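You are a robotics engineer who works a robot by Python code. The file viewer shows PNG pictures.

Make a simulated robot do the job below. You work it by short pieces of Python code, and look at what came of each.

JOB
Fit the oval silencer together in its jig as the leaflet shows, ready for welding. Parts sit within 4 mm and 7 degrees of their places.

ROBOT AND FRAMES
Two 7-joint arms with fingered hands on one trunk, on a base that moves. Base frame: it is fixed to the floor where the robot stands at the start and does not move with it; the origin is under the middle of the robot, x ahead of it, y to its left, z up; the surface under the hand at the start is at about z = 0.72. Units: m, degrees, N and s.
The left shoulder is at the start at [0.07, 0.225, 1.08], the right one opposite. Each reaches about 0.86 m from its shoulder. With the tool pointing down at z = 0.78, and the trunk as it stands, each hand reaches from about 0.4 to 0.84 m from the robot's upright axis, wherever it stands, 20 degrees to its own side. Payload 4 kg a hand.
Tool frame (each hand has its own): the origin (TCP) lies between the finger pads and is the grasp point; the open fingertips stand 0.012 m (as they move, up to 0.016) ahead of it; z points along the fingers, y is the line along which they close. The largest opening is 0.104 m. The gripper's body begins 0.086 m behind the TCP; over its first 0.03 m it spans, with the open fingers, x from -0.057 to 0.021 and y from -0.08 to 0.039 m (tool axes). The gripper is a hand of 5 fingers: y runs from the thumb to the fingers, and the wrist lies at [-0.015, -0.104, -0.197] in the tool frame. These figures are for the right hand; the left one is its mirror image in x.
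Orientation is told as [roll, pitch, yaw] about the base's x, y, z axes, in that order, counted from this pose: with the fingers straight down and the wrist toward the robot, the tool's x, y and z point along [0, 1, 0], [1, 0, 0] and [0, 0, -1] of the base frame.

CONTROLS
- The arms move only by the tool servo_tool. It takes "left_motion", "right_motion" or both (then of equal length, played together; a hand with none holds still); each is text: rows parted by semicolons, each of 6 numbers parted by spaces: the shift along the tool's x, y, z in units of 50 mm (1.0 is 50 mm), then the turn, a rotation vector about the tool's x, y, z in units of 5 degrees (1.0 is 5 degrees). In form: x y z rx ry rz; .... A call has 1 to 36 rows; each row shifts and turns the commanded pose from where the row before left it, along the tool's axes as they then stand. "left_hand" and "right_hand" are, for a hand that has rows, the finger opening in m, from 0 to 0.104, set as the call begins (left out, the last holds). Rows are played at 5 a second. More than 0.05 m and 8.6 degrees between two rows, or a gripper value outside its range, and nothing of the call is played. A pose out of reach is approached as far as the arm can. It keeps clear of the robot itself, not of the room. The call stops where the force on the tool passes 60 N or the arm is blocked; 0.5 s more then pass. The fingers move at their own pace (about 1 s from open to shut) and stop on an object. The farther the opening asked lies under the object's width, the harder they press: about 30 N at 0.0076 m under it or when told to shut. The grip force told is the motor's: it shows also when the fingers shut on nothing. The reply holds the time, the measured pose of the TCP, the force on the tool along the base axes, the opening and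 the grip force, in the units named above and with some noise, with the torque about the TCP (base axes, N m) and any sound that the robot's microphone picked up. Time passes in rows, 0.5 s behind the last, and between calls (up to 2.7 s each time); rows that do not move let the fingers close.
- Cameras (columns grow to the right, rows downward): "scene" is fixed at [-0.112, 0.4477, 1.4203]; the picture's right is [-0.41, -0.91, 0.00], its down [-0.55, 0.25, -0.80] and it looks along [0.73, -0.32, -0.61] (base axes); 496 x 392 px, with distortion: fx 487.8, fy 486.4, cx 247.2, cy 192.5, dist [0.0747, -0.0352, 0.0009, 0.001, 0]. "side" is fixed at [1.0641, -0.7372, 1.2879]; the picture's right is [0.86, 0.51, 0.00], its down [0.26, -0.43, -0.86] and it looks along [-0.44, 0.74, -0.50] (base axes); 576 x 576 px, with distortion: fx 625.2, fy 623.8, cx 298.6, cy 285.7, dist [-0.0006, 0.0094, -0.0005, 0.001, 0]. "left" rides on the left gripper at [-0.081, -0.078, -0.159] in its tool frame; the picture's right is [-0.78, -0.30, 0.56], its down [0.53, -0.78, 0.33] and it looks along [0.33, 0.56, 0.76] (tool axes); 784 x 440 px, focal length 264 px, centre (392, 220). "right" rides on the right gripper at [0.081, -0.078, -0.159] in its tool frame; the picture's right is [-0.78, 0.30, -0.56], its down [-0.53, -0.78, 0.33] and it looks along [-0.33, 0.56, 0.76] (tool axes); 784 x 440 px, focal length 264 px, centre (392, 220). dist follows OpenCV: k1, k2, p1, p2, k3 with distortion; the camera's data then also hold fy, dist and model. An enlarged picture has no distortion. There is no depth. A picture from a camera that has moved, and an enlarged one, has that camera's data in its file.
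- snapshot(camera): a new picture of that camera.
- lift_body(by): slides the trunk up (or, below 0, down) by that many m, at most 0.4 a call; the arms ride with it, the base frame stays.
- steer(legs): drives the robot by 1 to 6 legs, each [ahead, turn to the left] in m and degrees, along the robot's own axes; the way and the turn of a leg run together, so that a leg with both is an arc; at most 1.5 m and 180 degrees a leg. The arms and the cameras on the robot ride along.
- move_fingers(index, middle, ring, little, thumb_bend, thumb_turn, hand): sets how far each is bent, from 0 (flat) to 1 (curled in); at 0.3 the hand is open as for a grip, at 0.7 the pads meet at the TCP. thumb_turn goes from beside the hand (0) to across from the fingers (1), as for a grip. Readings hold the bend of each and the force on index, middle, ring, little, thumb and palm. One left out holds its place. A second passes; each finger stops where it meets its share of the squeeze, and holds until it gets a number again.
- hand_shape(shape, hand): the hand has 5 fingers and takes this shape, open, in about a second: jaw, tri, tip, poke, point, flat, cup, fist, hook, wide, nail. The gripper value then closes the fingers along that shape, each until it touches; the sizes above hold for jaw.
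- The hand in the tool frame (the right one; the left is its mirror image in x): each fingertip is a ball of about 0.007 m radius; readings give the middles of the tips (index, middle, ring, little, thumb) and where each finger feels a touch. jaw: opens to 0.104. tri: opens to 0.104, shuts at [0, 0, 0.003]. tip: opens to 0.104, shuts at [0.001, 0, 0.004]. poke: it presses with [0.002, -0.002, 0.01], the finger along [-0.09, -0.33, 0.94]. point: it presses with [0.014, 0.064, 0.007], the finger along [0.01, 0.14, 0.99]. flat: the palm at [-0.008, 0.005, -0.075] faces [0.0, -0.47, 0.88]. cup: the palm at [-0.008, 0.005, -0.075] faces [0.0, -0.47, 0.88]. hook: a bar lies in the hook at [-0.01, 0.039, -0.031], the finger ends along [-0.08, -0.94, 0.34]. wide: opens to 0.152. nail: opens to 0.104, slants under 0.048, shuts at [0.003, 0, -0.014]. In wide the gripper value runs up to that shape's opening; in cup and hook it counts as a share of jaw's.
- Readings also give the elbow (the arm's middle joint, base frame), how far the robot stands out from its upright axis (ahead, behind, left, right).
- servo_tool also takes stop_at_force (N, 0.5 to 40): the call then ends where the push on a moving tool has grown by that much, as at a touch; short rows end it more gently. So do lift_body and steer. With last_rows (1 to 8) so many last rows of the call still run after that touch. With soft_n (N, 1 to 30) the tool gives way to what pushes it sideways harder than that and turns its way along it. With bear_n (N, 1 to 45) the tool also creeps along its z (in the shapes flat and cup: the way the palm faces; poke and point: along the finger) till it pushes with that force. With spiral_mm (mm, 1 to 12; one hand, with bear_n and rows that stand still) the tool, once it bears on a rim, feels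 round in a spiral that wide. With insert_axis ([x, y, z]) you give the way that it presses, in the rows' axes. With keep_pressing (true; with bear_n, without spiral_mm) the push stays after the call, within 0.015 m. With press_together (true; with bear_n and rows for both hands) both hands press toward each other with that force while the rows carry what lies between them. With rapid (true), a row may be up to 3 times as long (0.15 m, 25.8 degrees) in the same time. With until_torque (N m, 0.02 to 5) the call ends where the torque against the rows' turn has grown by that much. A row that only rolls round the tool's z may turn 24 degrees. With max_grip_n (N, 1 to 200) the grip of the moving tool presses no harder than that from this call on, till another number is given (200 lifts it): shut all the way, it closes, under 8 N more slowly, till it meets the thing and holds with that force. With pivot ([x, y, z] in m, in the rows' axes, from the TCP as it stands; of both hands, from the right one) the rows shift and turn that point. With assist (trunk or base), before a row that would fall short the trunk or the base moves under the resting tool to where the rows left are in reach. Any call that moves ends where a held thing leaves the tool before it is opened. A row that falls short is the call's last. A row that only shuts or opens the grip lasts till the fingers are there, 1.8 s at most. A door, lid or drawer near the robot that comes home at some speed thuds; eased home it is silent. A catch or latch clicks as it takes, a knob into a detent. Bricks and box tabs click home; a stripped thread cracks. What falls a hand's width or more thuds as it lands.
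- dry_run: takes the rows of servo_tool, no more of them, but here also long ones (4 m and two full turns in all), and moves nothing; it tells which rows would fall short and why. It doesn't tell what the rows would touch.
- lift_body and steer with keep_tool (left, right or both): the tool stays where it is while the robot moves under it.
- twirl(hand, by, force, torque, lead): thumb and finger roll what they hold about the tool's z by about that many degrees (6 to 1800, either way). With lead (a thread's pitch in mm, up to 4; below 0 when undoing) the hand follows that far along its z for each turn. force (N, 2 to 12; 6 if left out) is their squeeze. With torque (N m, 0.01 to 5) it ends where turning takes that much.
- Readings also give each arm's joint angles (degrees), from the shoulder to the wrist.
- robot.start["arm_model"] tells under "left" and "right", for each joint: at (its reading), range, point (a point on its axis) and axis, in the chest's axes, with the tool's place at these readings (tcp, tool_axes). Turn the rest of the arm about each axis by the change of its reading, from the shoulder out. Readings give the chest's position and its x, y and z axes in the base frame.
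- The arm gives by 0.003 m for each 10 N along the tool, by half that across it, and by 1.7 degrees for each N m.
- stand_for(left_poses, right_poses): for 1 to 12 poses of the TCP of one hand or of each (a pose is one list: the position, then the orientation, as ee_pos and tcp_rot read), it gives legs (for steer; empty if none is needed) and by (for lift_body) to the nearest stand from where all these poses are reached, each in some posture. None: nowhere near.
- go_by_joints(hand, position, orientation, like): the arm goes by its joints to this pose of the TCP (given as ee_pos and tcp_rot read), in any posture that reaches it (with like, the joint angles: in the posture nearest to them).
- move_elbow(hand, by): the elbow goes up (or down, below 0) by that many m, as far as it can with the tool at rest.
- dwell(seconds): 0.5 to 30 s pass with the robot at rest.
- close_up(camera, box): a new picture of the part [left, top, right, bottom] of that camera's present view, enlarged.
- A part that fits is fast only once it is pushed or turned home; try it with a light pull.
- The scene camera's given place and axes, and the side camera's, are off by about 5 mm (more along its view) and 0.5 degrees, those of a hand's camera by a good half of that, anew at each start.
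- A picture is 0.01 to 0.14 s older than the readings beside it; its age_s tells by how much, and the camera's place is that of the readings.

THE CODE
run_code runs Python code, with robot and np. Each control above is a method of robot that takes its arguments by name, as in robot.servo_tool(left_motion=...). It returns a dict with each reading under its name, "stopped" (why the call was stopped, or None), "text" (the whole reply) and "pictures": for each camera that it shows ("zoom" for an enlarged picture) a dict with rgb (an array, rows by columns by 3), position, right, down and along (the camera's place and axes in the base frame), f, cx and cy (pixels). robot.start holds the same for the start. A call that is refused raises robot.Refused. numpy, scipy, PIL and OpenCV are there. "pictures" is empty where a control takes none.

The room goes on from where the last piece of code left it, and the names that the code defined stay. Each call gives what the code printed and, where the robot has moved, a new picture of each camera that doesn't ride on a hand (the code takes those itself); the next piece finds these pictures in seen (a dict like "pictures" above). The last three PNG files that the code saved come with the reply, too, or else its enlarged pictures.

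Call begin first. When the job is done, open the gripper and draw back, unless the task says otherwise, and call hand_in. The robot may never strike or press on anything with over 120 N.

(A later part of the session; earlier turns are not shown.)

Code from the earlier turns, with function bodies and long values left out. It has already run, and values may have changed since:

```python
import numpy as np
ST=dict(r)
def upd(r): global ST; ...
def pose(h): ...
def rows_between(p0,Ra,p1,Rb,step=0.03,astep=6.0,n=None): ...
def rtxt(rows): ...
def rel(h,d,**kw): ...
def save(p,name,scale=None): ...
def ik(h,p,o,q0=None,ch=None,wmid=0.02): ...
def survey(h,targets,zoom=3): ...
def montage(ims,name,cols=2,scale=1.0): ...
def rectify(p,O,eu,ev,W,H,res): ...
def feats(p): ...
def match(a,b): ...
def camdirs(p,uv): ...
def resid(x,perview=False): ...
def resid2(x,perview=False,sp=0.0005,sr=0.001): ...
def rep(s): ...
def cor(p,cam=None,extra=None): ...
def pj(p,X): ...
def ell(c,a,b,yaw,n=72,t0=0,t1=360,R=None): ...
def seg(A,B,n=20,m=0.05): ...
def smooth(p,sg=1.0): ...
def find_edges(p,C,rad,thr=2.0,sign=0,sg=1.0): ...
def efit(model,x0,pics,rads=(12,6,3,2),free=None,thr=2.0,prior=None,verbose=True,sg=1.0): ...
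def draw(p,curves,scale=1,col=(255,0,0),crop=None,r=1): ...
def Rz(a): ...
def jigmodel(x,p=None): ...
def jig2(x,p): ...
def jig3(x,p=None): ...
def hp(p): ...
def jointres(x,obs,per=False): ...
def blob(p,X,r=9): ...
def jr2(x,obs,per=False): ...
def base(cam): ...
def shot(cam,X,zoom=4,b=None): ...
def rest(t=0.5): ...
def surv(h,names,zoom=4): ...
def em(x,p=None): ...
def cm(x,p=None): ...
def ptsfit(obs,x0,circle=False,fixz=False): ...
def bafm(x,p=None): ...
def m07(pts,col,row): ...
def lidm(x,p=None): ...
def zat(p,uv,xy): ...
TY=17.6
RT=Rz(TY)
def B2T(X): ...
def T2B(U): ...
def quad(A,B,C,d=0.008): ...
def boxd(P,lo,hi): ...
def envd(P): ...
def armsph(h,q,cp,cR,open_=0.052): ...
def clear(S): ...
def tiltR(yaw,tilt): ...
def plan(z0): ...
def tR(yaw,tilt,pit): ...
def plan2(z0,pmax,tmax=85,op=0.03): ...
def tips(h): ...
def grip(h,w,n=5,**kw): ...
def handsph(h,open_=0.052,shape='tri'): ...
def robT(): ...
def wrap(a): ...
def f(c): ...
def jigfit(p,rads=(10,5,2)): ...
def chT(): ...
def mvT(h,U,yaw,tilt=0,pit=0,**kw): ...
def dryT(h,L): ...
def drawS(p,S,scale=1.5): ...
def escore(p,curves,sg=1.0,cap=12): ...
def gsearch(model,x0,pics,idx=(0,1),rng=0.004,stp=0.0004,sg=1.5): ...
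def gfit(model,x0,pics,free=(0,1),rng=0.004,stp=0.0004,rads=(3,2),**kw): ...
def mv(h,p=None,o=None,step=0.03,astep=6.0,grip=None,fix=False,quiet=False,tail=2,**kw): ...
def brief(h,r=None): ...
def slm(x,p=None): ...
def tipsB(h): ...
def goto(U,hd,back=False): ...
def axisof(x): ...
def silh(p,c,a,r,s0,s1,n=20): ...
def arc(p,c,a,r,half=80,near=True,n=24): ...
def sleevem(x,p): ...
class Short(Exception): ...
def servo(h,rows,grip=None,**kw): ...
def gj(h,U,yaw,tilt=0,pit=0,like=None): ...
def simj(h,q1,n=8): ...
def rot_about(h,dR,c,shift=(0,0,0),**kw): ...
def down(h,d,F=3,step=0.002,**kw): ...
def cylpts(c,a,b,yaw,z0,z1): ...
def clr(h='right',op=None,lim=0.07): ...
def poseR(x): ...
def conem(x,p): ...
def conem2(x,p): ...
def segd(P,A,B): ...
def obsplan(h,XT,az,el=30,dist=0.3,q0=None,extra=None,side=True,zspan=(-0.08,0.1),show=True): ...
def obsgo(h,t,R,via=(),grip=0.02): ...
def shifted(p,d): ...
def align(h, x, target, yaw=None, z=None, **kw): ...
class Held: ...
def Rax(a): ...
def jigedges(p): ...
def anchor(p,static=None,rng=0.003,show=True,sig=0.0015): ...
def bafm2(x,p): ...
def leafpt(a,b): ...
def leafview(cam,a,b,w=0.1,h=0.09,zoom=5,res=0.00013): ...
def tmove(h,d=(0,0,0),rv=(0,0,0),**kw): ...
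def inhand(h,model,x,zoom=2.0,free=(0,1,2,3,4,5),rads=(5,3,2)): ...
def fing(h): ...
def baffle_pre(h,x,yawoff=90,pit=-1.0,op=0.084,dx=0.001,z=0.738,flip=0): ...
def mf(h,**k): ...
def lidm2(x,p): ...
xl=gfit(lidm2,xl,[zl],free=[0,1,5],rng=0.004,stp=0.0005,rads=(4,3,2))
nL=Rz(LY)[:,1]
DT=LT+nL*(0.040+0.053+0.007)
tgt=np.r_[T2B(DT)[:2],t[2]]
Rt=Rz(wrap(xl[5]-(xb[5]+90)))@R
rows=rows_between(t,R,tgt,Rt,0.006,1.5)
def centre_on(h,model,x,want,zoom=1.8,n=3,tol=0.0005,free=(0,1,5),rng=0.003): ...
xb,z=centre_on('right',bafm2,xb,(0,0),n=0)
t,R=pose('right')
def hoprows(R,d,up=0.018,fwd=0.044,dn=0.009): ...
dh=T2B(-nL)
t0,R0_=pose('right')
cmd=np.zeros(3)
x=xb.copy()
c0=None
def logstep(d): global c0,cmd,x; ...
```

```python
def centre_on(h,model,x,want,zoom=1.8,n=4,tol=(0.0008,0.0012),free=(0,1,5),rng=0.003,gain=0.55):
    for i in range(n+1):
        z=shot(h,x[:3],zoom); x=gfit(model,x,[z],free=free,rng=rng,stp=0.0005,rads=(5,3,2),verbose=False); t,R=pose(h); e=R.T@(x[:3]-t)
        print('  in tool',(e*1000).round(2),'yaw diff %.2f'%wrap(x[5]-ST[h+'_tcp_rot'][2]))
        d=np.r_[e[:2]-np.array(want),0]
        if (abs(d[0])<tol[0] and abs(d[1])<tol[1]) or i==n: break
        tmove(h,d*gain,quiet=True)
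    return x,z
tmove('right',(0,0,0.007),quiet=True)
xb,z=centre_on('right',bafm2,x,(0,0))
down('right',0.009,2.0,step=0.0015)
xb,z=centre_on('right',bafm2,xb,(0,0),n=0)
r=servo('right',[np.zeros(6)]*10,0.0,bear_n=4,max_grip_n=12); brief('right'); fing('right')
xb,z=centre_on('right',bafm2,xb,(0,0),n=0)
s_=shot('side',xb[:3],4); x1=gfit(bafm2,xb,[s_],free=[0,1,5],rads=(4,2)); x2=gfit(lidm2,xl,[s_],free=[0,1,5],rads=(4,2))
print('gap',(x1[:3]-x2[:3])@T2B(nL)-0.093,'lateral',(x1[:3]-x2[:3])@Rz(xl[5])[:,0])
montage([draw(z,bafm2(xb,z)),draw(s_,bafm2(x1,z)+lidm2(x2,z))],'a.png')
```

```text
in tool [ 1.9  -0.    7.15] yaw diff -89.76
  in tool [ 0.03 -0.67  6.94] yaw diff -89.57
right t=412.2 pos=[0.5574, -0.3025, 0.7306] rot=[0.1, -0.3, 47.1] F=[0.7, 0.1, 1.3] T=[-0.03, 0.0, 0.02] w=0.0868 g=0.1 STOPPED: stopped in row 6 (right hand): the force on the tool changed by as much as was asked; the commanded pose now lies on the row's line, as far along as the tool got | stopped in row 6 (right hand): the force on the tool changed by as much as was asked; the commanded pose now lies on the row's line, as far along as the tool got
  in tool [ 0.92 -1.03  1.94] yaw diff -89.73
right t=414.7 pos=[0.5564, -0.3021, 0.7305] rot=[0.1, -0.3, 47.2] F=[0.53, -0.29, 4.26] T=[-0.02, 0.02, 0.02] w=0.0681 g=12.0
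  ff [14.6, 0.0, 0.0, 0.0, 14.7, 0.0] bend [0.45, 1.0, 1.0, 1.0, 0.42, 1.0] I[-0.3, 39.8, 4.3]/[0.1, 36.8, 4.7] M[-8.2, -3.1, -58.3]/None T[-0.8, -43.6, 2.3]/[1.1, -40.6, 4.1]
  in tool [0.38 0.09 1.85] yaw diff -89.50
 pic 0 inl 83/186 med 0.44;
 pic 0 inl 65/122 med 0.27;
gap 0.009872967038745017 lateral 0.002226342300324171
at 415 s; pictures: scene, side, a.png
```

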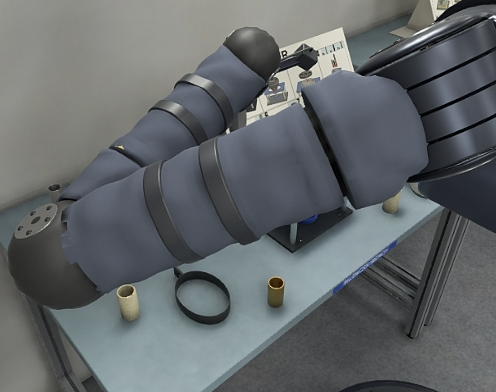

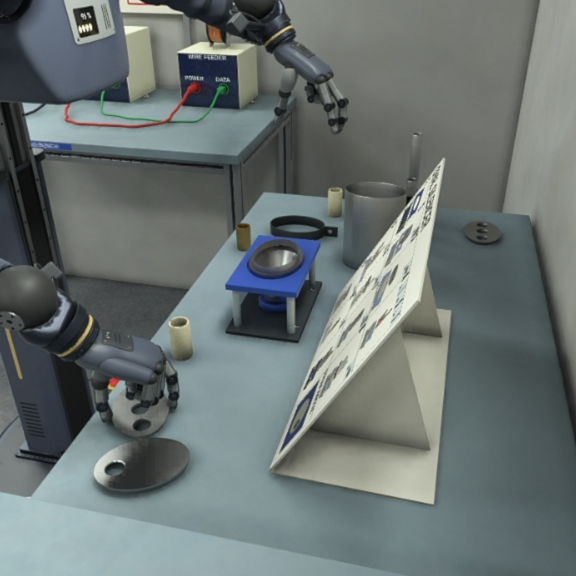

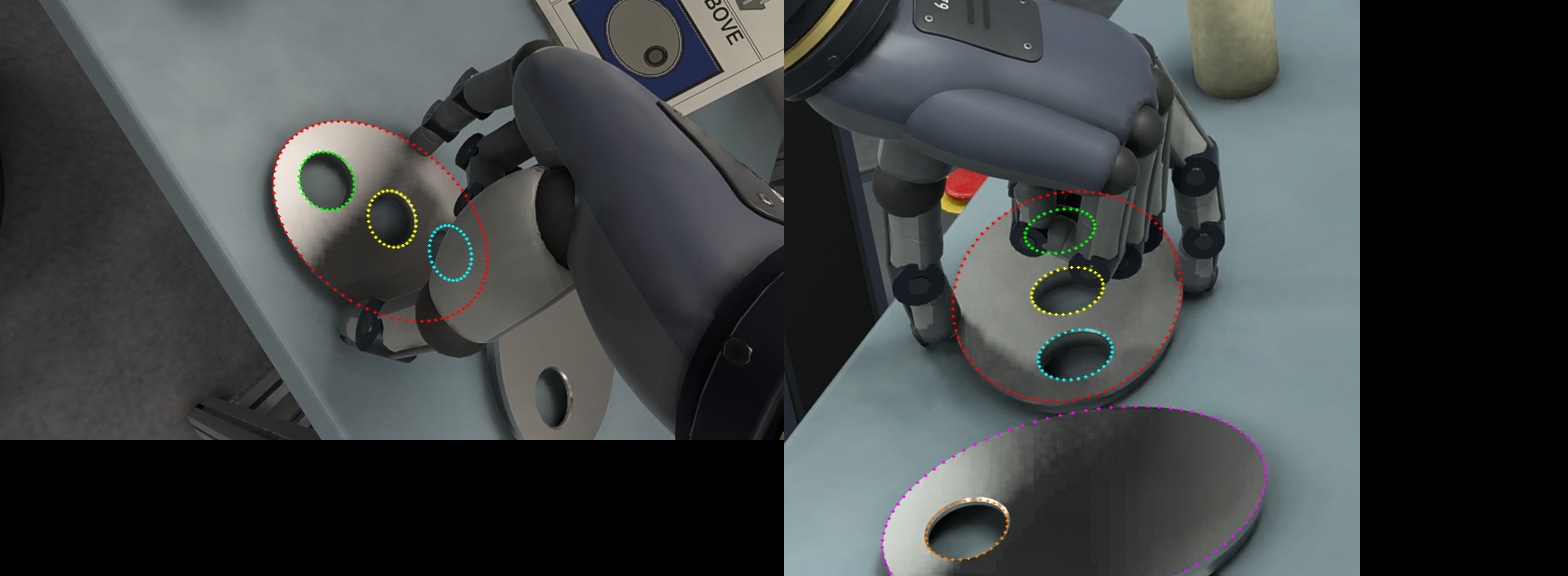

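```python
import inspect
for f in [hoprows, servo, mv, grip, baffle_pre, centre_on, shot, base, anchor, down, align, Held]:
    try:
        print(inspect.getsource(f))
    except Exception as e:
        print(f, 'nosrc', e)
print(pose('right'))
print(xb, xl, dh)
```

```text
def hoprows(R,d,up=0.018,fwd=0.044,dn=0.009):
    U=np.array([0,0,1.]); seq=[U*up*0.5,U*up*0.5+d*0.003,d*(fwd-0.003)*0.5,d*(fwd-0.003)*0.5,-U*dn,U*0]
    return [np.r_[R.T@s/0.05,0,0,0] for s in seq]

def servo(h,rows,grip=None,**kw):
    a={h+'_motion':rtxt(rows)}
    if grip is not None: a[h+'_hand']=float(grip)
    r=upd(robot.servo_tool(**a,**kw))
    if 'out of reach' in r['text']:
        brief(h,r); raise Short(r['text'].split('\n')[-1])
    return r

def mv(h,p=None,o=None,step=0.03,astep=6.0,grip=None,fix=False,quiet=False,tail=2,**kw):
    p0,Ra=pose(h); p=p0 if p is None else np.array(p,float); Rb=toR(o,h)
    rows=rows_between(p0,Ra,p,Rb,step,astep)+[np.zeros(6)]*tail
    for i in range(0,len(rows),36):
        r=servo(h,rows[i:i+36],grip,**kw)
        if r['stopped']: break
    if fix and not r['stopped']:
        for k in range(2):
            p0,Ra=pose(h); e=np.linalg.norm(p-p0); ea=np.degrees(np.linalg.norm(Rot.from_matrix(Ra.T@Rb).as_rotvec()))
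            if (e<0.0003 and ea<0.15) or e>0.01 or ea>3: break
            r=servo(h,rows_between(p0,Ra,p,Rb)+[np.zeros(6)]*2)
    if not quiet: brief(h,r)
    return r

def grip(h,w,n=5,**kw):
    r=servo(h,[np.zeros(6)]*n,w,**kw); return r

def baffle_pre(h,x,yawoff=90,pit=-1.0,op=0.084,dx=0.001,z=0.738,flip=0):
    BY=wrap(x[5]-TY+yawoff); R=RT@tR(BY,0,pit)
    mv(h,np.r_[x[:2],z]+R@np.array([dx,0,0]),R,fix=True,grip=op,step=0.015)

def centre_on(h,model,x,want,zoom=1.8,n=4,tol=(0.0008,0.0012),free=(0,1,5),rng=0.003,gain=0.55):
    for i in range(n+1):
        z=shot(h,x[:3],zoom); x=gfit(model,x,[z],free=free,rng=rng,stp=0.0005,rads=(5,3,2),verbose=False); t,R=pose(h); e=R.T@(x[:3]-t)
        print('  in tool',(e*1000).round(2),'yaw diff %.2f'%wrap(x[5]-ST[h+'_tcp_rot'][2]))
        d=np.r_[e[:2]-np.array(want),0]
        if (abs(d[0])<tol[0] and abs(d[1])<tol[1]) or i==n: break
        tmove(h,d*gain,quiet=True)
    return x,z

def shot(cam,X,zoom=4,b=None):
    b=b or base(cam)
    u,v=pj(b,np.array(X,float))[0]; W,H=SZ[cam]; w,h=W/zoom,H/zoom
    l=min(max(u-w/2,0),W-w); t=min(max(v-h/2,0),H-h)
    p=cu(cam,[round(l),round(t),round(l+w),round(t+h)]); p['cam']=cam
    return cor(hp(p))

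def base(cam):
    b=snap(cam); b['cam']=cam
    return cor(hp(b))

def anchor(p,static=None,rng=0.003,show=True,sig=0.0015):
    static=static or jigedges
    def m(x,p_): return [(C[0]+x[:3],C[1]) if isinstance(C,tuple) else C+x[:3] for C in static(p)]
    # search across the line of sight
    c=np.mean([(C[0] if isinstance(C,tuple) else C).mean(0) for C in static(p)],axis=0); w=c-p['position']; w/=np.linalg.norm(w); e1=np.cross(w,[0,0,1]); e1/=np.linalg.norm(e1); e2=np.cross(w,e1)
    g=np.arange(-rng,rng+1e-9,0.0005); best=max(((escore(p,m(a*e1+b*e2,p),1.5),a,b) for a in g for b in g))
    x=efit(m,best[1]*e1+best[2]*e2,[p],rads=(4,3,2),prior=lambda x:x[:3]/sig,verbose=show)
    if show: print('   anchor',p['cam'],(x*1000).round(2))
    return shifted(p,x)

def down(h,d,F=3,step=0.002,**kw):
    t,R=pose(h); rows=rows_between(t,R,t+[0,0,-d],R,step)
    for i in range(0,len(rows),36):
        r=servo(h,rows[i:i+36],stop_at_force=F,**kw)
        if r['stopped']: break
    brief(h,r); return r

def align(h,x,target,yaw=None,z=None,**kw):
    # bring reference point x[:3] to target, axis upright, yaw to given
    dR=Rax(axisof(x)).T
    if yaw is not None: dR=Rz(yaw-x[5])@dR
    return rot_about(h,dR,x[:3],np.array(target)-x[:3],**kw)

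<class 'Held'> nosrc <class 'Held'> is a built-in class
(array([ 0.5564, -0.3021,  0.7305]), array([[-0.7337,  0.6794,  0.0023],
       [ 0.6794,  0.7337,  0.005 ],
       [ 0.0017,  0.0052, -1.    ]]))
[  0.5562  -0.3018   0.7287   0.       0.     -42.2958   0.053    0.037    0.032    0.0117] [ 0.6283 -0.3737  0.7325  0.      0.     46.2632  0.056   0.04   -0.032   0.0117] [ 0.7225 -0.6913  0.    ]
at 415 s; pictures: none, as the robot has not moved
```

```python
r=servo('right',hoprows(pose('right')[1],dh)); brief('right',r); print(r['text'])
r=grip('right',0.092); brief('right',r)
rel('right',[0,0,0.03])
b=base('right'); z1=shot('right',xb[:3]+dh*0.044,1.8,b); z2=shot('side',xb[:3]+dh*0.05,4)
montage([z1['rgb'],z2['rgb']],'m.png',2)
```

```text
right t=416.1 pos=[0.5898, -0.3318, 0.743] rot=[0.0, -0.1, 47.1] F=[-0.2, -0.2, 8.7] T=[-0.21, 0.23, 0.03] w=0.0582 g=11.8
clock: 416.1
left_ee_pos: [0.5075, 0.2162, 0.9792]
left_tcp_rot: [0.0, 0.0, 7.6]
left_ft_force: [0.4, -1.0, -1.1]
left_wrist_torque: [-0.02, -0.01, 0.02]
left_grip_width: 0.0962
left_grip_force: 0.0
left_shape: tri
left_bend: [0.33, 0.32, 0.95, 0.96, 0.33, 0.97]
left_finger forces: [0.0, 0.1, 0.0, 0.1, 0.0, 0.0]
left_fingertips: [[-0.0085, 0.0554, 0.0043], [0.0085, 0.056, 0.0043], [0.0253, -0.0073, -0.0555], [0.0363, -0.0093, -0.0611], [-0.0007, -0.0575, 0.0022]]
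left_joint angles: [50.7, 51.1, -60.6, 137.8, 37.8, -89.4, 63.3]
left_elbow: [0.2361, 0.4678, 1.1]
right_ee_pos: [0.5898, -0.3318, 0.743]
right_tcp_rot: [0.0, -0.1, 47.1]
right_ft_force: [-0.2, -0.2, 8.7]
right_wrist_torque: [-0.21, 0.23, 0.03]
right_grip_width: 0.0582
right_grip_force: 11.8
right_shape: tip
right_bend: [0.49, 1.0, 1.0, 1.0, 0.46, 1.0]
right_finger forces: [10.2, 0.0, 0.0, 0.0, 16.3, 0.0]
right_fingertips: [[0.0002, 0.0341, 0.004], [-0.0082, -0.0031, -0.0583], [-0.0261, -0.0039, -0.0657], [-0.0367, -0.0056, -0.0713], [-0.0005, -0.0408, 0.0029]]
right_touch: [[0.0003, 0.0287, 0.0038], -, -, -, [-0.002, -0.0431, 0.0098]]
right_joint angles: [-36.4, 55.7, 5.2, 105.0, 72.6, -32.9, -33.5]
right_elbow: [0.2797, -0.5367, 1.072]
right joints allow a turn about the tool's z of: [100.0, -180.0]
trunk travel left (down, up): [-0.729, 0.211]
robot x, y, heading: [0.1474, -0.0589, 17.9]
stands out: [0.505, 0.27, 0.547, 0.569]
chest position: [0.1458, -0.0557, 1.2345]
chest axes: [[0.952, 0.3061, 0.0011], [-0.3061, 0.952, -0.0014], [-0.0015, 0.001, 1.0]]
right t=418.9 pos=[0.5904, -0.3323, 0.7438] rot=[0.2, -0.1, 47.0] F=[0.06, 0.28, 0.43] T=[0.02, 0.02, -0.01] w=0.0957 g=0.1
right t=419.7 pos=[0.59, -0.3329, 0.7691] rot=[0.2, -0.1, 47.0] F=[-0.32, -0.13, 0.38] T=[0.0, 0.03, 0.0] w=0.0956 g=0.1
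at 420 s; pictures: scene, side, m.png
```

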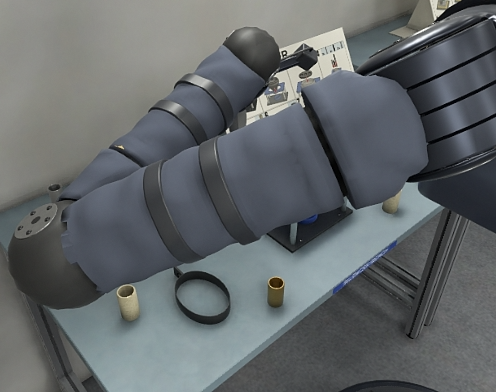

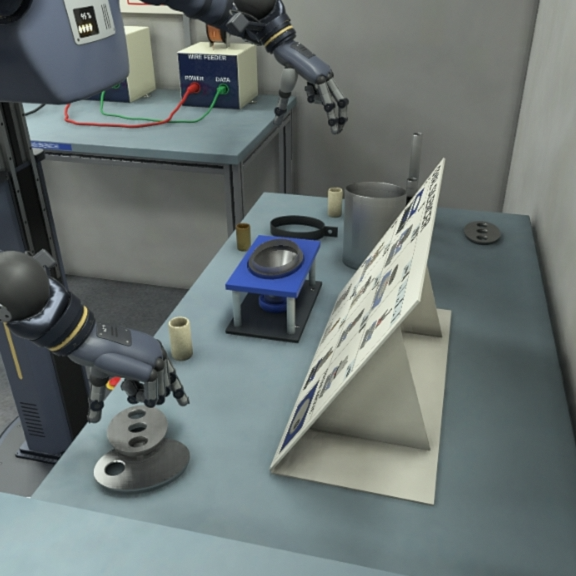

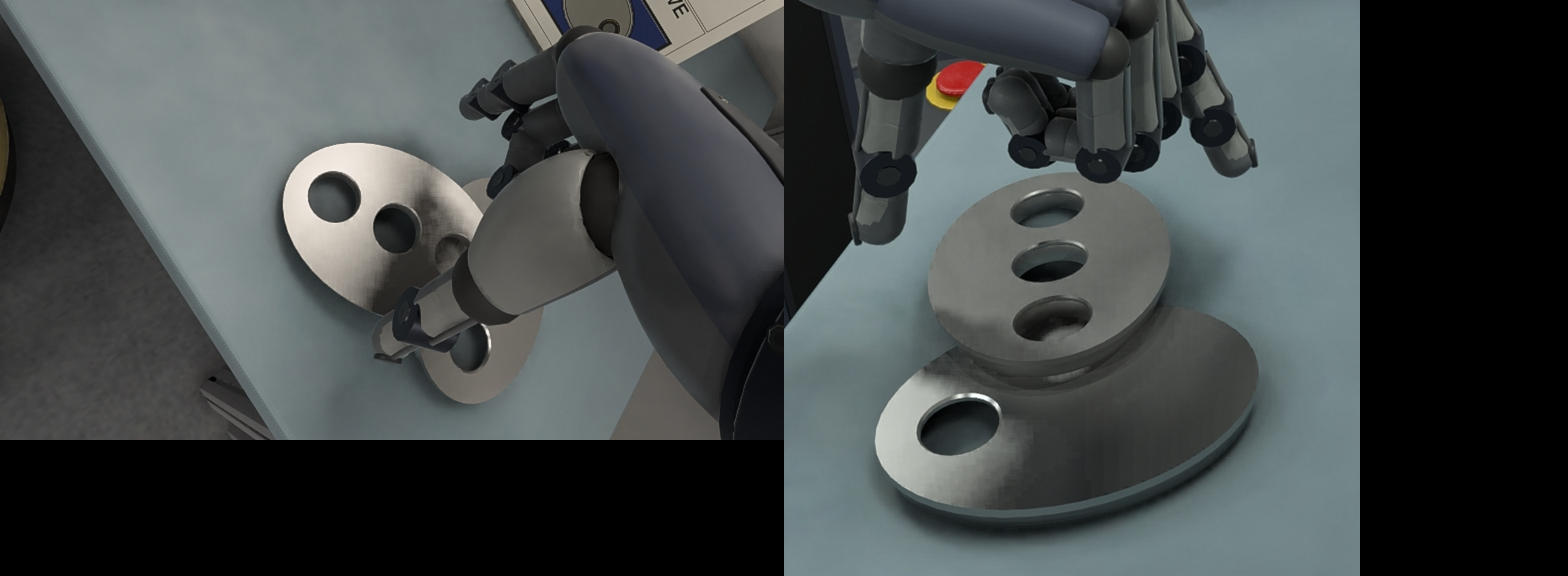

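```python
x0=xb.copy(); x0[:3]=xb[:3]+dh*0.042+[0,0,0.008]
n_=np.array([0,0,1.])*np.cos(np.radians(9.5))-dh*np.sin(np.radians(9.5))
print(n_)
```

```text
[-0.1193  0.1141  0.9863]
at 420 s; pictures: none, as the robot has not moved
```

```python
x0[3]=np.degrees(np.arctan(n_[0]/n_[2])); x0[4]=np.degrees(np.arctan(n_[1]/n_[2]))
xs=gfit(bafm2,x0,[z2],free=(0,1,5),rng=0.008,stp=0.0008,rads=(8,5,3,2)); print(xs)
xr=gfit(bafm2,x0,[z1],free=(0,1,5),rng=0.008,stp=0.0008,rads=(8,5,3,2)); print(xr)
xq=efit(bafm2,xs,[z1,z2],free=(0,1,2,3,4,5),rads=(12,8,5,3,2)); print(xq)
montage([draw(z1,bafm2(xq,z1)+lidm2(xl,z1)),draw(z2,bafm2(xq,z2)+lidm2(xl,z2))],'m.png',2)
```

```text
pic 0 inl 81/186 med 0.78;
[  0.5832  -0.3365   0.7367  -6.8941   6.5993 -44.1      0.053    0.037    0.032    0.0117]
 pic 0 inl 112/186 med 0.25;
[  0.5847  -0.3363   0.7367  -6.8941   6.5993 -44.1647   0.053    0.037    0.032    0.0117]
 pic 0 inl 92/186 med 0.36; pic 1 inl 111/186 med 0.30;
[  0.584   -0.3367   0.7375  -5.6592   7.087  -44.7668   0.053    0.037    0.032    0.0117]
at 420 s; pictures: m.png
```

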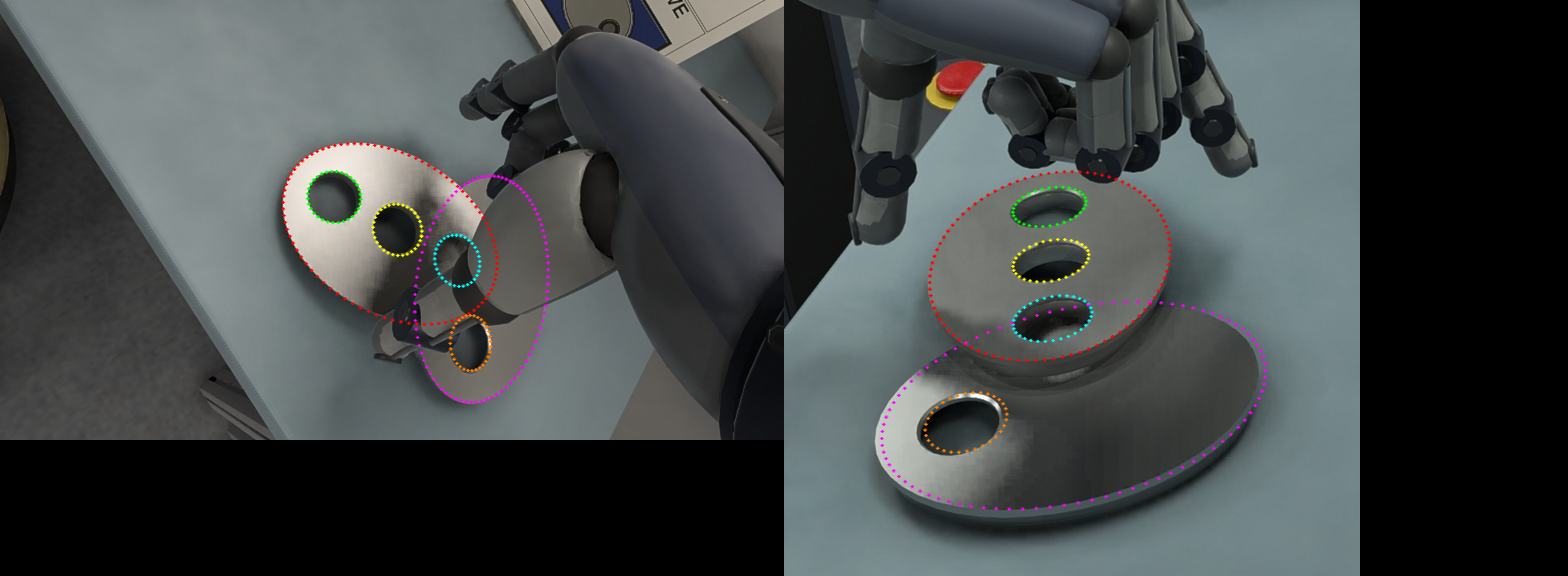

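```python
xb=xq.copy()
def toolfor(x,yawoff=90,pit=-1.0):
    # tool orientation square on part x, pinch direction yawoff from its long axis
    return Rax(axisof(x))@RT@tR(wrap(x[5]-TY+yawoff),0,pit)
Rg=toolfor(xb); print(Rg)
r=upd(robot.hand_shape(shape='tri',hand='right')); 
mv('right',xb[:3]+axisof(xb)*0.03,Rg,grip=0.094,fix=True)
mv('right',xb[:3]+axisof(xb)*0.012,Rg,fix=True,step=0.01)
def centre_on2(h,model,x,want,zoom=1.8,n=4,tol=(0.0008,0.001),free=(0,1,5),rng=0.003,gain=0.55):
    return centre_on(h,model,x,want,zoom,n,tol,free,rng,gain)
xb2,z=centre_on('right',bafm2,xb,(0,0))
print(xb2); print(ST['right_fingertips'])
z2=shot('side',xb[:3],4)
montage([draw(z,bafm2(xb2,z)),z2['rgb']],'m.png',2)
```

```text
[[-0.7023  0.7033  0.1102]
 [ 0.6946  0.7109 -0.1104]
 [-0.1559 -0.001  -0.9878]]
right t=423.4 pos=[0.58, -0.3341, 0.7685] rot=[-9.1, 0.2, 45.4] F=[0.51, 0.43, 0.06] T=[0.02, 0.01, -0.02] w=0.0962 g=0.1
right t=425.7 pos=[0.5833, -0.3339, 0.7496] rot=[-9.2, 0.3, 45.4] F=[0.33, -0.07, -0.21] T=[-0.02, 0.0, 0.01] w=0.0962 g=0.2
  in tool [-0.85 -0.84 12.38] yaw diff -88.85
  in tool [ 0.81  0.26 11.5 ] yaw diff -89.15
  in tool [ 0.84  0.19 11.49] yaw diff -89.07
  in tool [ 0.74  0.1  11.41] yaw diff -89.17
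[  0.5846  -0.3364   0.7375  -5.6592   7.087  -43.7655   0.053    0.037    0.032    0.0117]
[[0.0093, 0.0544, 0.004], [-0.0091, 0.0544, 0.004], [-0.0249, -0.0069, -0.0548], [-0.0355, -0.0079, -0.062], [0.0006, -0.0553, 0.0034]]
at 428 s; pictures: scene, side, m.png
```

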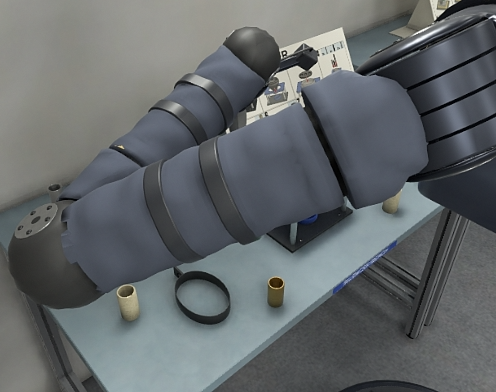

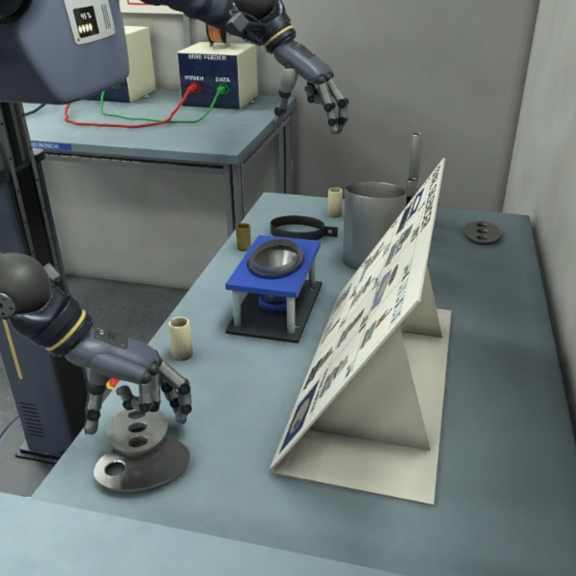

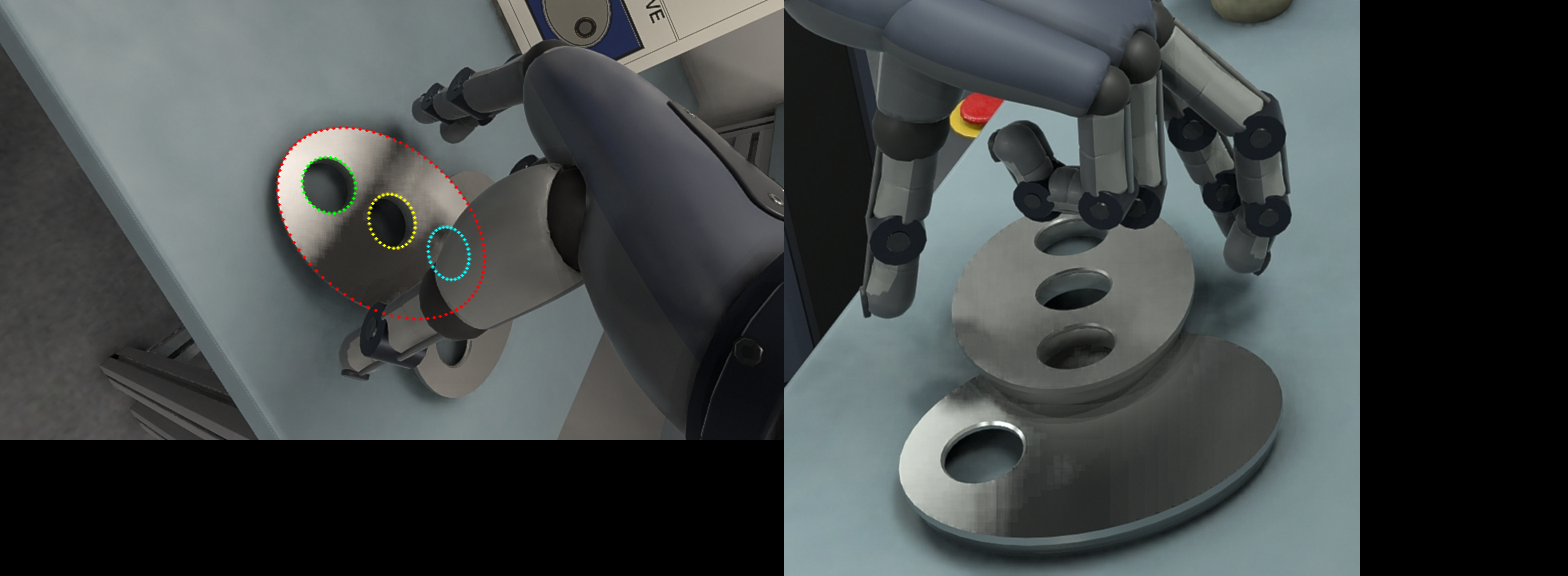

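```python
xb=xb2.copy()
t,R=pose('right'); e=R.T@(xb[:3]-t); print(e)
n=int(np.ceil((e[2]+0.001)/0.003))
r=servo('right',[np.r_[0,0,(e[2]+0.001)/n/0.05,0,0,0]]*n+[np.zeros(6)],0.088,stop_at_force=3); brief('right',r)
t,R=pose('right'); print(R.T@(xb[:3]-t))
r=grip('right',0.0,n=6,max_grip_n=12); brief('right',r); fing('right')
z=shot('right',xb[:3],1.8); z2=shot('side',xb[:3],5)
montage([draw(z,bafm2(xb,z)),z2['rgb']],'m.png',2)
```

```text
[0.0007 0.0001 0.0114]
right t=429.2 pos=[0.5852, -0.336, 0.7375] rot=[-9.2, 0.2, 45.4] F=[-0.1, -0.7, 0.0] T=[0.0, 0.0, -0.01] w=0.0891 g=0.1
[ 0.0001 -0.0007 -0.    ]
right t=431.3 pos=[0.585, -0.3359, 0.7372] rot=[-9.2, 0.3, 45.4] F=[0.03, -0.1, 0.06] T=[0.0, 0.02, -0.02] w=0.0664 g=11.6
  ff [6.1, 4.8, 0.0, 0.0, 10.8, 0.0] bend [0.46, 0.47, 1.0, 1.0, 0.43, 0.99] I[8.6, 37.3, 4.4]/[8.7, 33.6, 0.2] M[-9.0, 38.0, 3.5]/[-9.3, 33.1, 3.1] T[-0.6, -44.0, 3.3]/[0.3, -39.6, 3.3]
at 431 s; pictures: scene, side, m.png
```

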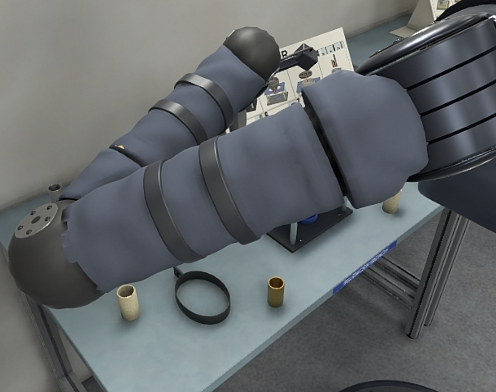

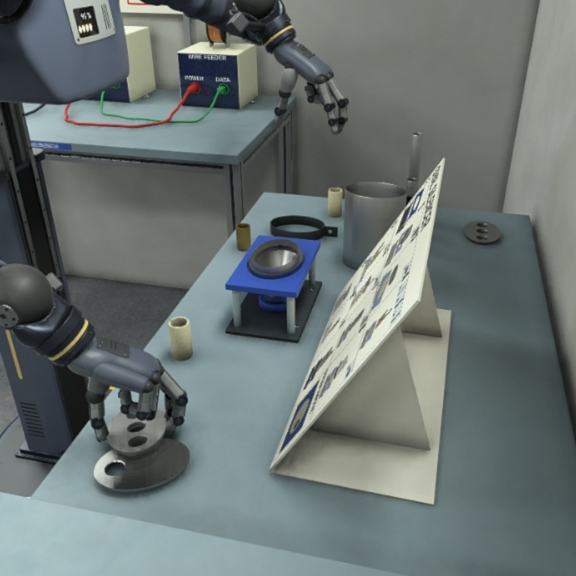

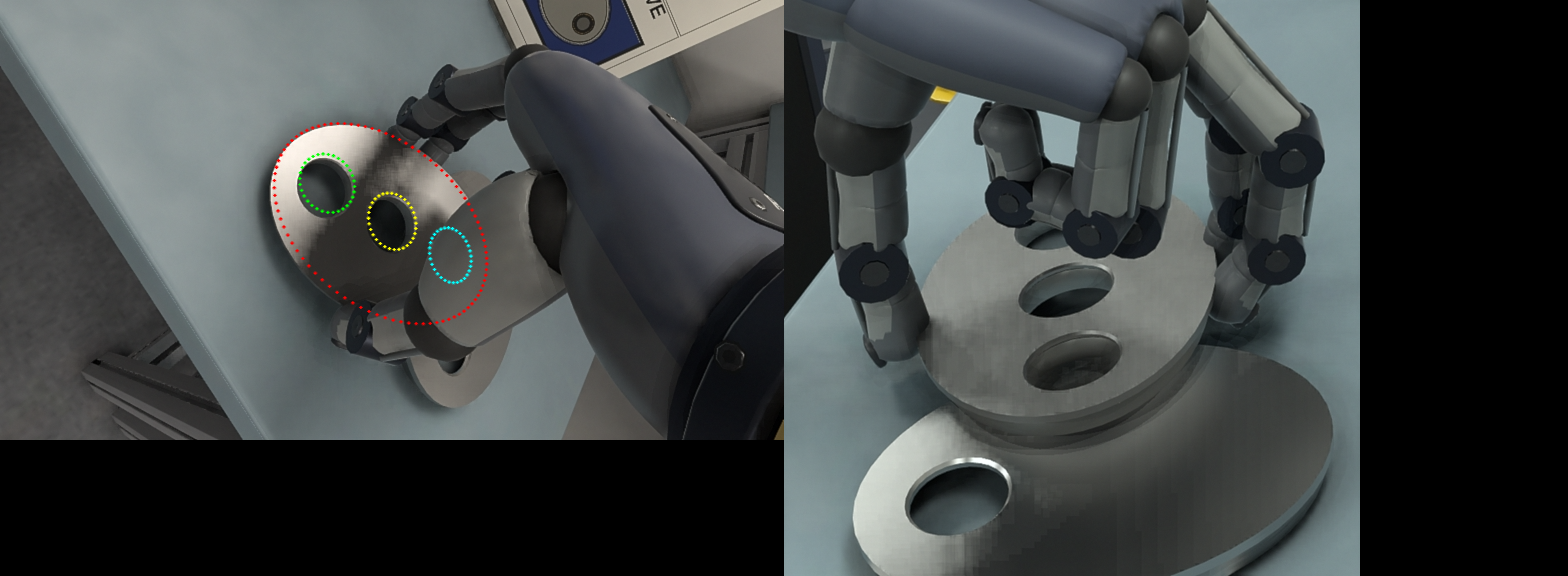

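```python
r=rel('right',[0,0,0.008],step=0.004); fing('right')
for k in range(3):
    r=upd(robot.dwell(seconds=2.5)); brief('right',r); fing('right')
z=shot('right',xb[:3],1.8); z2=shot('side',xb[:3],5)
montage([z['rgb'],z2['rgb']],'m.png',2)
```

```text
right t=432.3 pos=[0.5844, -0.3359, 0.7455] rot=[-9.2, 0.3, 45.4] F=[-0.41, 0.11, -1.2] T=[0.0, 0.01, -0.04] w=0.0659 g=11.9
  ff [6.4, 4.6, 0.0, 0.1, 10.9, 0.0] bend [0.47, 0.47, 1.0, 1.0, 0.43, 0.99] I[8.6, 37.3, 4.4]/[7.6, 34.5, 0.0] M[-9.0, 38.0, 3.5]/[-9.9, 33.0, 2.5] T[-0.6, -44.0, 3.3]/[-0.2, -39.8, 2.6]
right t=434.8 pos=[0.5843, -0.3363, 0.7454] rot=[-9.2, 0.3, 45.4] F=[0.11, 0.02, -1.15] T=[-0.01, -0.01, 0.0] w=0.0659 g=12.3
  ff [6.3, 4.7, 0.0, 0.0, 11.0, 0.0] bend [0.47, 0.47, 1.0, 1.0, 0.43, 0.99] I[8.6, 37.3, 4.4]/[8.4, 33.9, -0.7] M[-9.0, 38.0, 3.5]/[-9.7, 32.9, 3.5] T[-0.6, -44.0, 3.3]/[-0.1, -38.7, 2.0]
right t=437.3 pos=[0.5843, -0.3363, 0.7454] rot=[-9.2, 0.3, 45.4] F=[0.03, -0.02, -1.09] T=[-0.03, -0.04, 0.0] w=0.0659 g=12.4
  ff [6.4, 4.7, 0.0, 0.0, 10.9, 0.1] bend [0.47, 0.47, 1.0, 1.0, 0.43, 0.99] I[8.6, 37.3, 4.4]/[8.4, 34.2, 0.0] M[-9.0, 38.0, 3.5]/[-9.1, 33.0, 3.2] T[-0.6, -44.0, 3.3]/[0.0, -39.4, 2.1]
right t=439.8 pos=[0.5843, -0.3363, 0.7454] rot=[-9.2, 0.3, 45.4] F=[-0.04, 0.06, -1.11] T=[-0.02, -0.01, 0.0] w=0.0659 g=11.8
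  ff [6.3, 4.7, 0.1, 0.1, 10.9, 0.0] bend [0.47, 0.47, 1.0, 1.0, 0.43, 0.99] I[8.6, 37.3, 4.4]/[7.7, 34.3, 0.1] M[-9.0, 38.0, 3.5]/[-8.7, 33.2, 2.9] T[-0.6, -44.0, 3.3]/[-0.1, -39.4, 2.3]
at 440 s; pictures: scene, side, m.png
```

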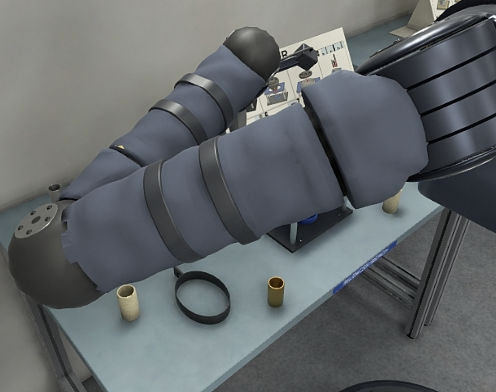

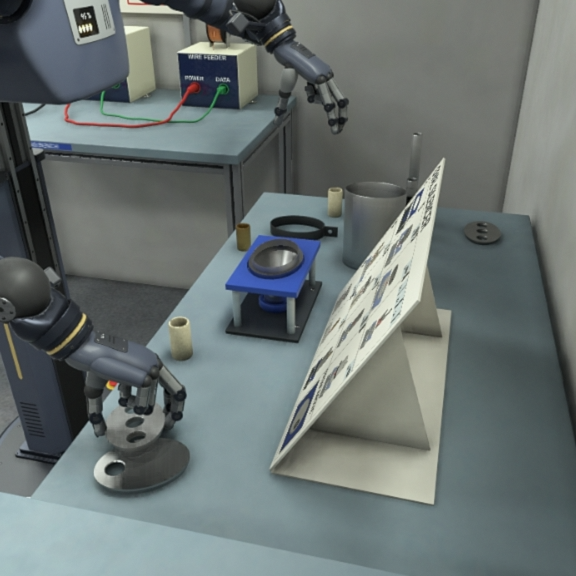

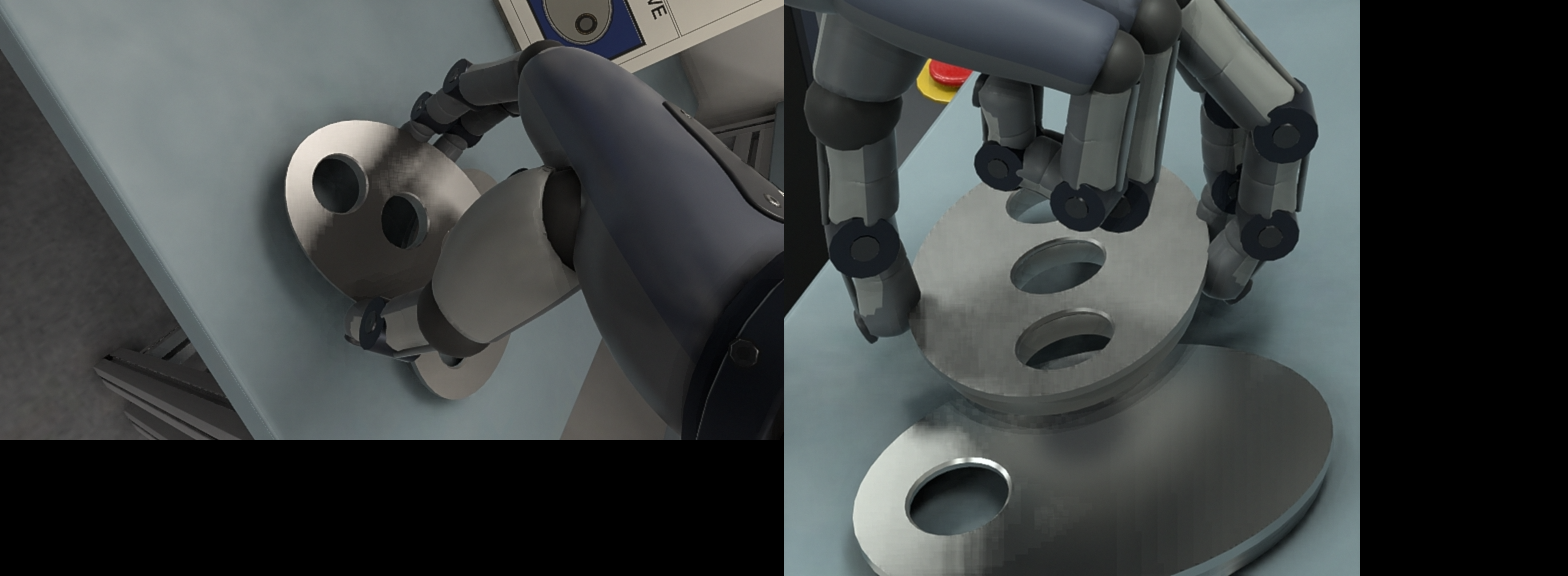

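```python
x0=xb.copy(); x0[2]+=0.006; x0[3]=x0[4]=0; x0[5]=-41
xq=gfit(bafm2,x0,[z,z2],free=(0,1,2,3,4,5),rng=0.006,stp=0.0008,rads=(12,8,5,3,2)); print(xq)
t,R=pose('right'); print(R.T@(xq[:3]-t), R.T@axisof(xq))
montage([draw(z,bafm2(xq,z)),draw(z2,bafm2(xq,z2))],'m.png',2)
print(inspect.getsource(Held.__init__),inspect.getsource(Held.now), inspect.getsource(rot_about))
```

```text
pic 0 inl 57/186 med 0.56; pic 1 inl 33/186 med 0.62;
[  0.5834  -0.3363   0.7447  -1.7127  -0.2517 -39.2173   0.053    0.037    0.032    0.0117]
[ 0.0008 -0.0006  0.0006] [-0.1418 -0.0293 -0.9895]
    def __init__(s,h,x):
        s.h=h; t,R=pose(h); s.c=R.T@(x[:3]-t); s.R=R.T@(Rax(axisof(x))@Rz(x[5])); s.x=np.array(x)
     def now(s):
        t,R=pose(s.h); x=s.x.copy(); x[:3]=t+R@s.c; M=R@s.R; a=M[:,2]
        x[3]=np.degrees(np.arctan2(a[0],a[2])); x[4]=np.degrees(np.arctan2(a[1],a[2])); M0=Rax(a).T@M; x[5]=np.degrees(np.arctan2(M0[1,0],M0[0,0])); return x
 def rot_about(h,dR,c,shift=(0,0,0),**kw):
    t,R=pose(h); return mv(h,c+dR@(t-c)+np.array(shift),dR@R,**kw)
at 440 s; pictures: m.png
```

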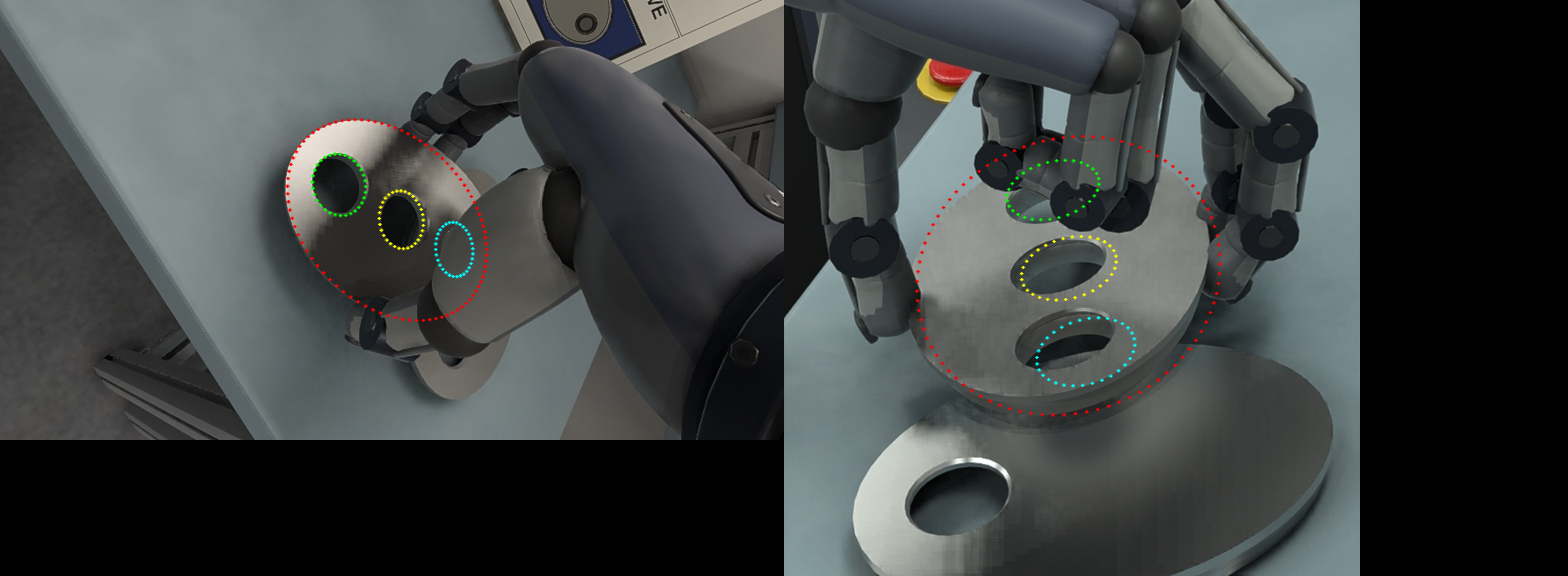

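```python
def multifit(model,starts,pics,free=(0,1,2,3,4,5),rng=0.004,rads=(10,6,4,3,2)):
    best=None
    for s in starts:
        x=gfit(model,s,pics,free=free,rng=rng,stp=0.0008,rads=rads,verbose=False)
        sc=sum(escore(p,model(x,p),1.0) for p in pics)
        if best is None or sc>best[0]: best=(sc,x)
    x=efit(model,best[1],pics,free=free,rads=(2,)); return x
st=[]
for k in (1,0.6,1.3):
    for yw in (-43,-40):
        s=xb.copy(); s[2]+=0.0075; s[3:5]*=k; s[5]=yw; st.append(s)
xq=multifit(bafm2,st,[z,z2]); print(xq)
t,R=pose('right'); print(R.T@(xq[:3]-t), R.T@axisof(xq))
montage([draw(z,bafm2(xq,z)),draw(z2,bafm2(xq,z2))],'m.png',2)
```

```text
pic 0 inl 56/186 med 0.52; pic 1 inl 79/186 med 0.40;
[  0.5824  -0.3381   0.7469  -6.7648   3.3402 -44.6453   0.053    0.037    0.032    0.0117]
[-0.0002 -0.0026 -0.0014] [-0.0357 -0.0466 -0.9983]
at 440 s; pictures: m.png
```

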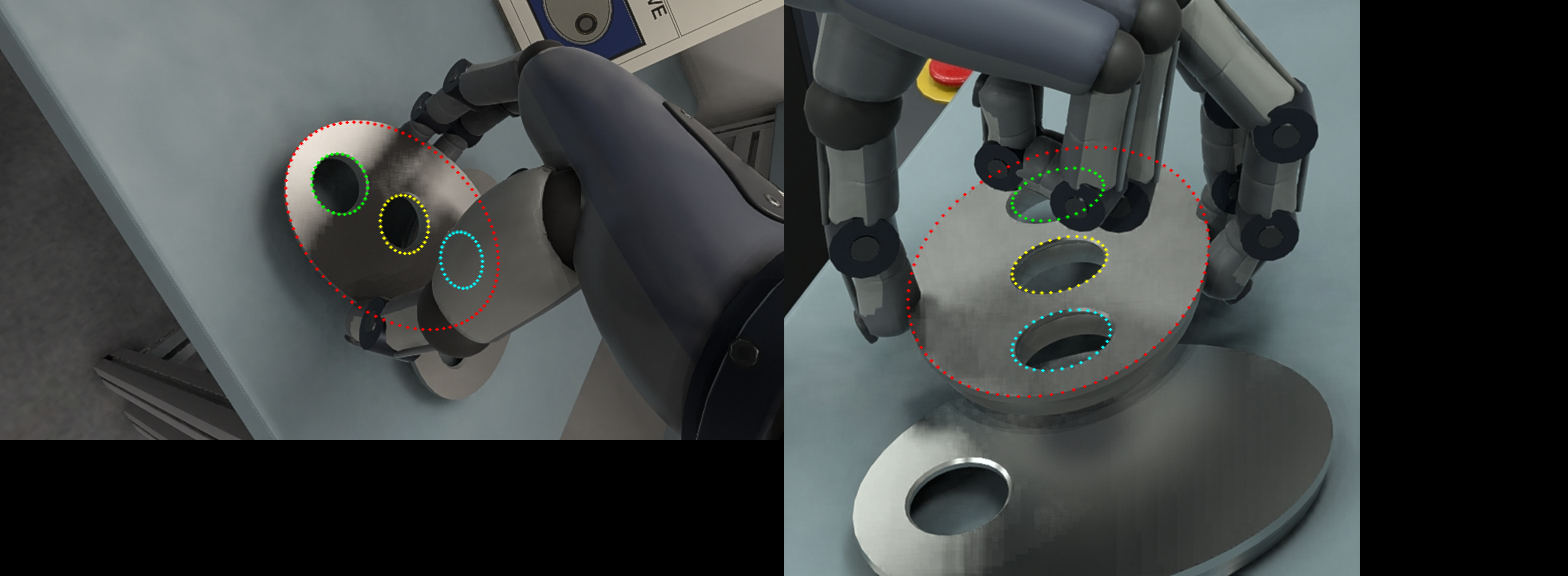

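```python
def jfit(model,x0,pics,free=(0,1,2,3,4,5),rads=(8,5,3,2),sig=0.001,rng=0.004,verbose=True):
    # shared pose, plus a small shift per picture (first picture is the reference)
    n=len(x0); offs=[]
    for p in pics:
        xs_=gsearch(model,x0,[p],rng=rng,stp=0.0005); offs.append(xs_[:3]-x0[:3])
    X=np.r_[x0,np.concatenate([o-offs[0] for o in offs[1:]]) if len(pics)>1 else []]; X[:3]+=offs[0]
    idx={id(p):k for k,p in enumerate(pics)}
    def m(X,p):
        k=idx[id(p)]; x=X[:n].copy()
        if k: x[:3]+=X[n+3*(k-1):n+3*k]
        return model(x,p)
    X=efit(m,X,pics,free=list(free)+list(range(n,len(X))),rads=rads,prior=(lambda X:X[n:]/sig) if len(pics)>1 else None,verbose=verbose)
    sc=sum(escore(p,m(X,p),1.0) for p in pics)
    return X[:n],X[n:],sc,[m(X,p) for p in pics]
res=[]
for k in (0.7,1,1.3):
    s=xb.copy(); s[2]+=0.0075; s[3:5]*=k; s[5]=-43; o=jfit(bafm2,s,[z,z2]); print(o[0][:6],o[1],o[2]); res.append(o)
o=max(res,key=lambda o:o[2]); xq=o[0]
t,R=pose('right'); print(R.T@(xq[:3]-t), R.T@axisof(xq))
montage([draw(z,o[3][0]),draw(z2,o[3][1])],'m.png',2)
```

```text
pic 0 inl 77/186 med 0.42; pic 1 inl 115/186 med 0.14;
[  0.5838  -0.337    0.7464  -8.1292   2.8375 -42.3447] [ 0.0033 -0.0055  0.0058] 225.7381827309714
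 pic 0 inl 85/186 med 0.37; pic 1 inl 118/186 med 0.17;
[  0.5834  -0.3371   0.747   -8.0538   2.9114 -42.4447] [ 0.0035 -0.0053  0.005 ] 225.88485837905128
 pic 0 inl 84/186 med 0.38; pic 1 inl 117/186 med 0.14;
[  0.5836  -0.337    0.7467  -8.0872   2.846  -42.3712] [ 0.0033 -0.0053  0.0053] 226.2643772799138
[-0.0002 -0.001  -0.0013] [-0.0252 -0.0688 -0.9973]
at 440 s; pictures: m.png
```

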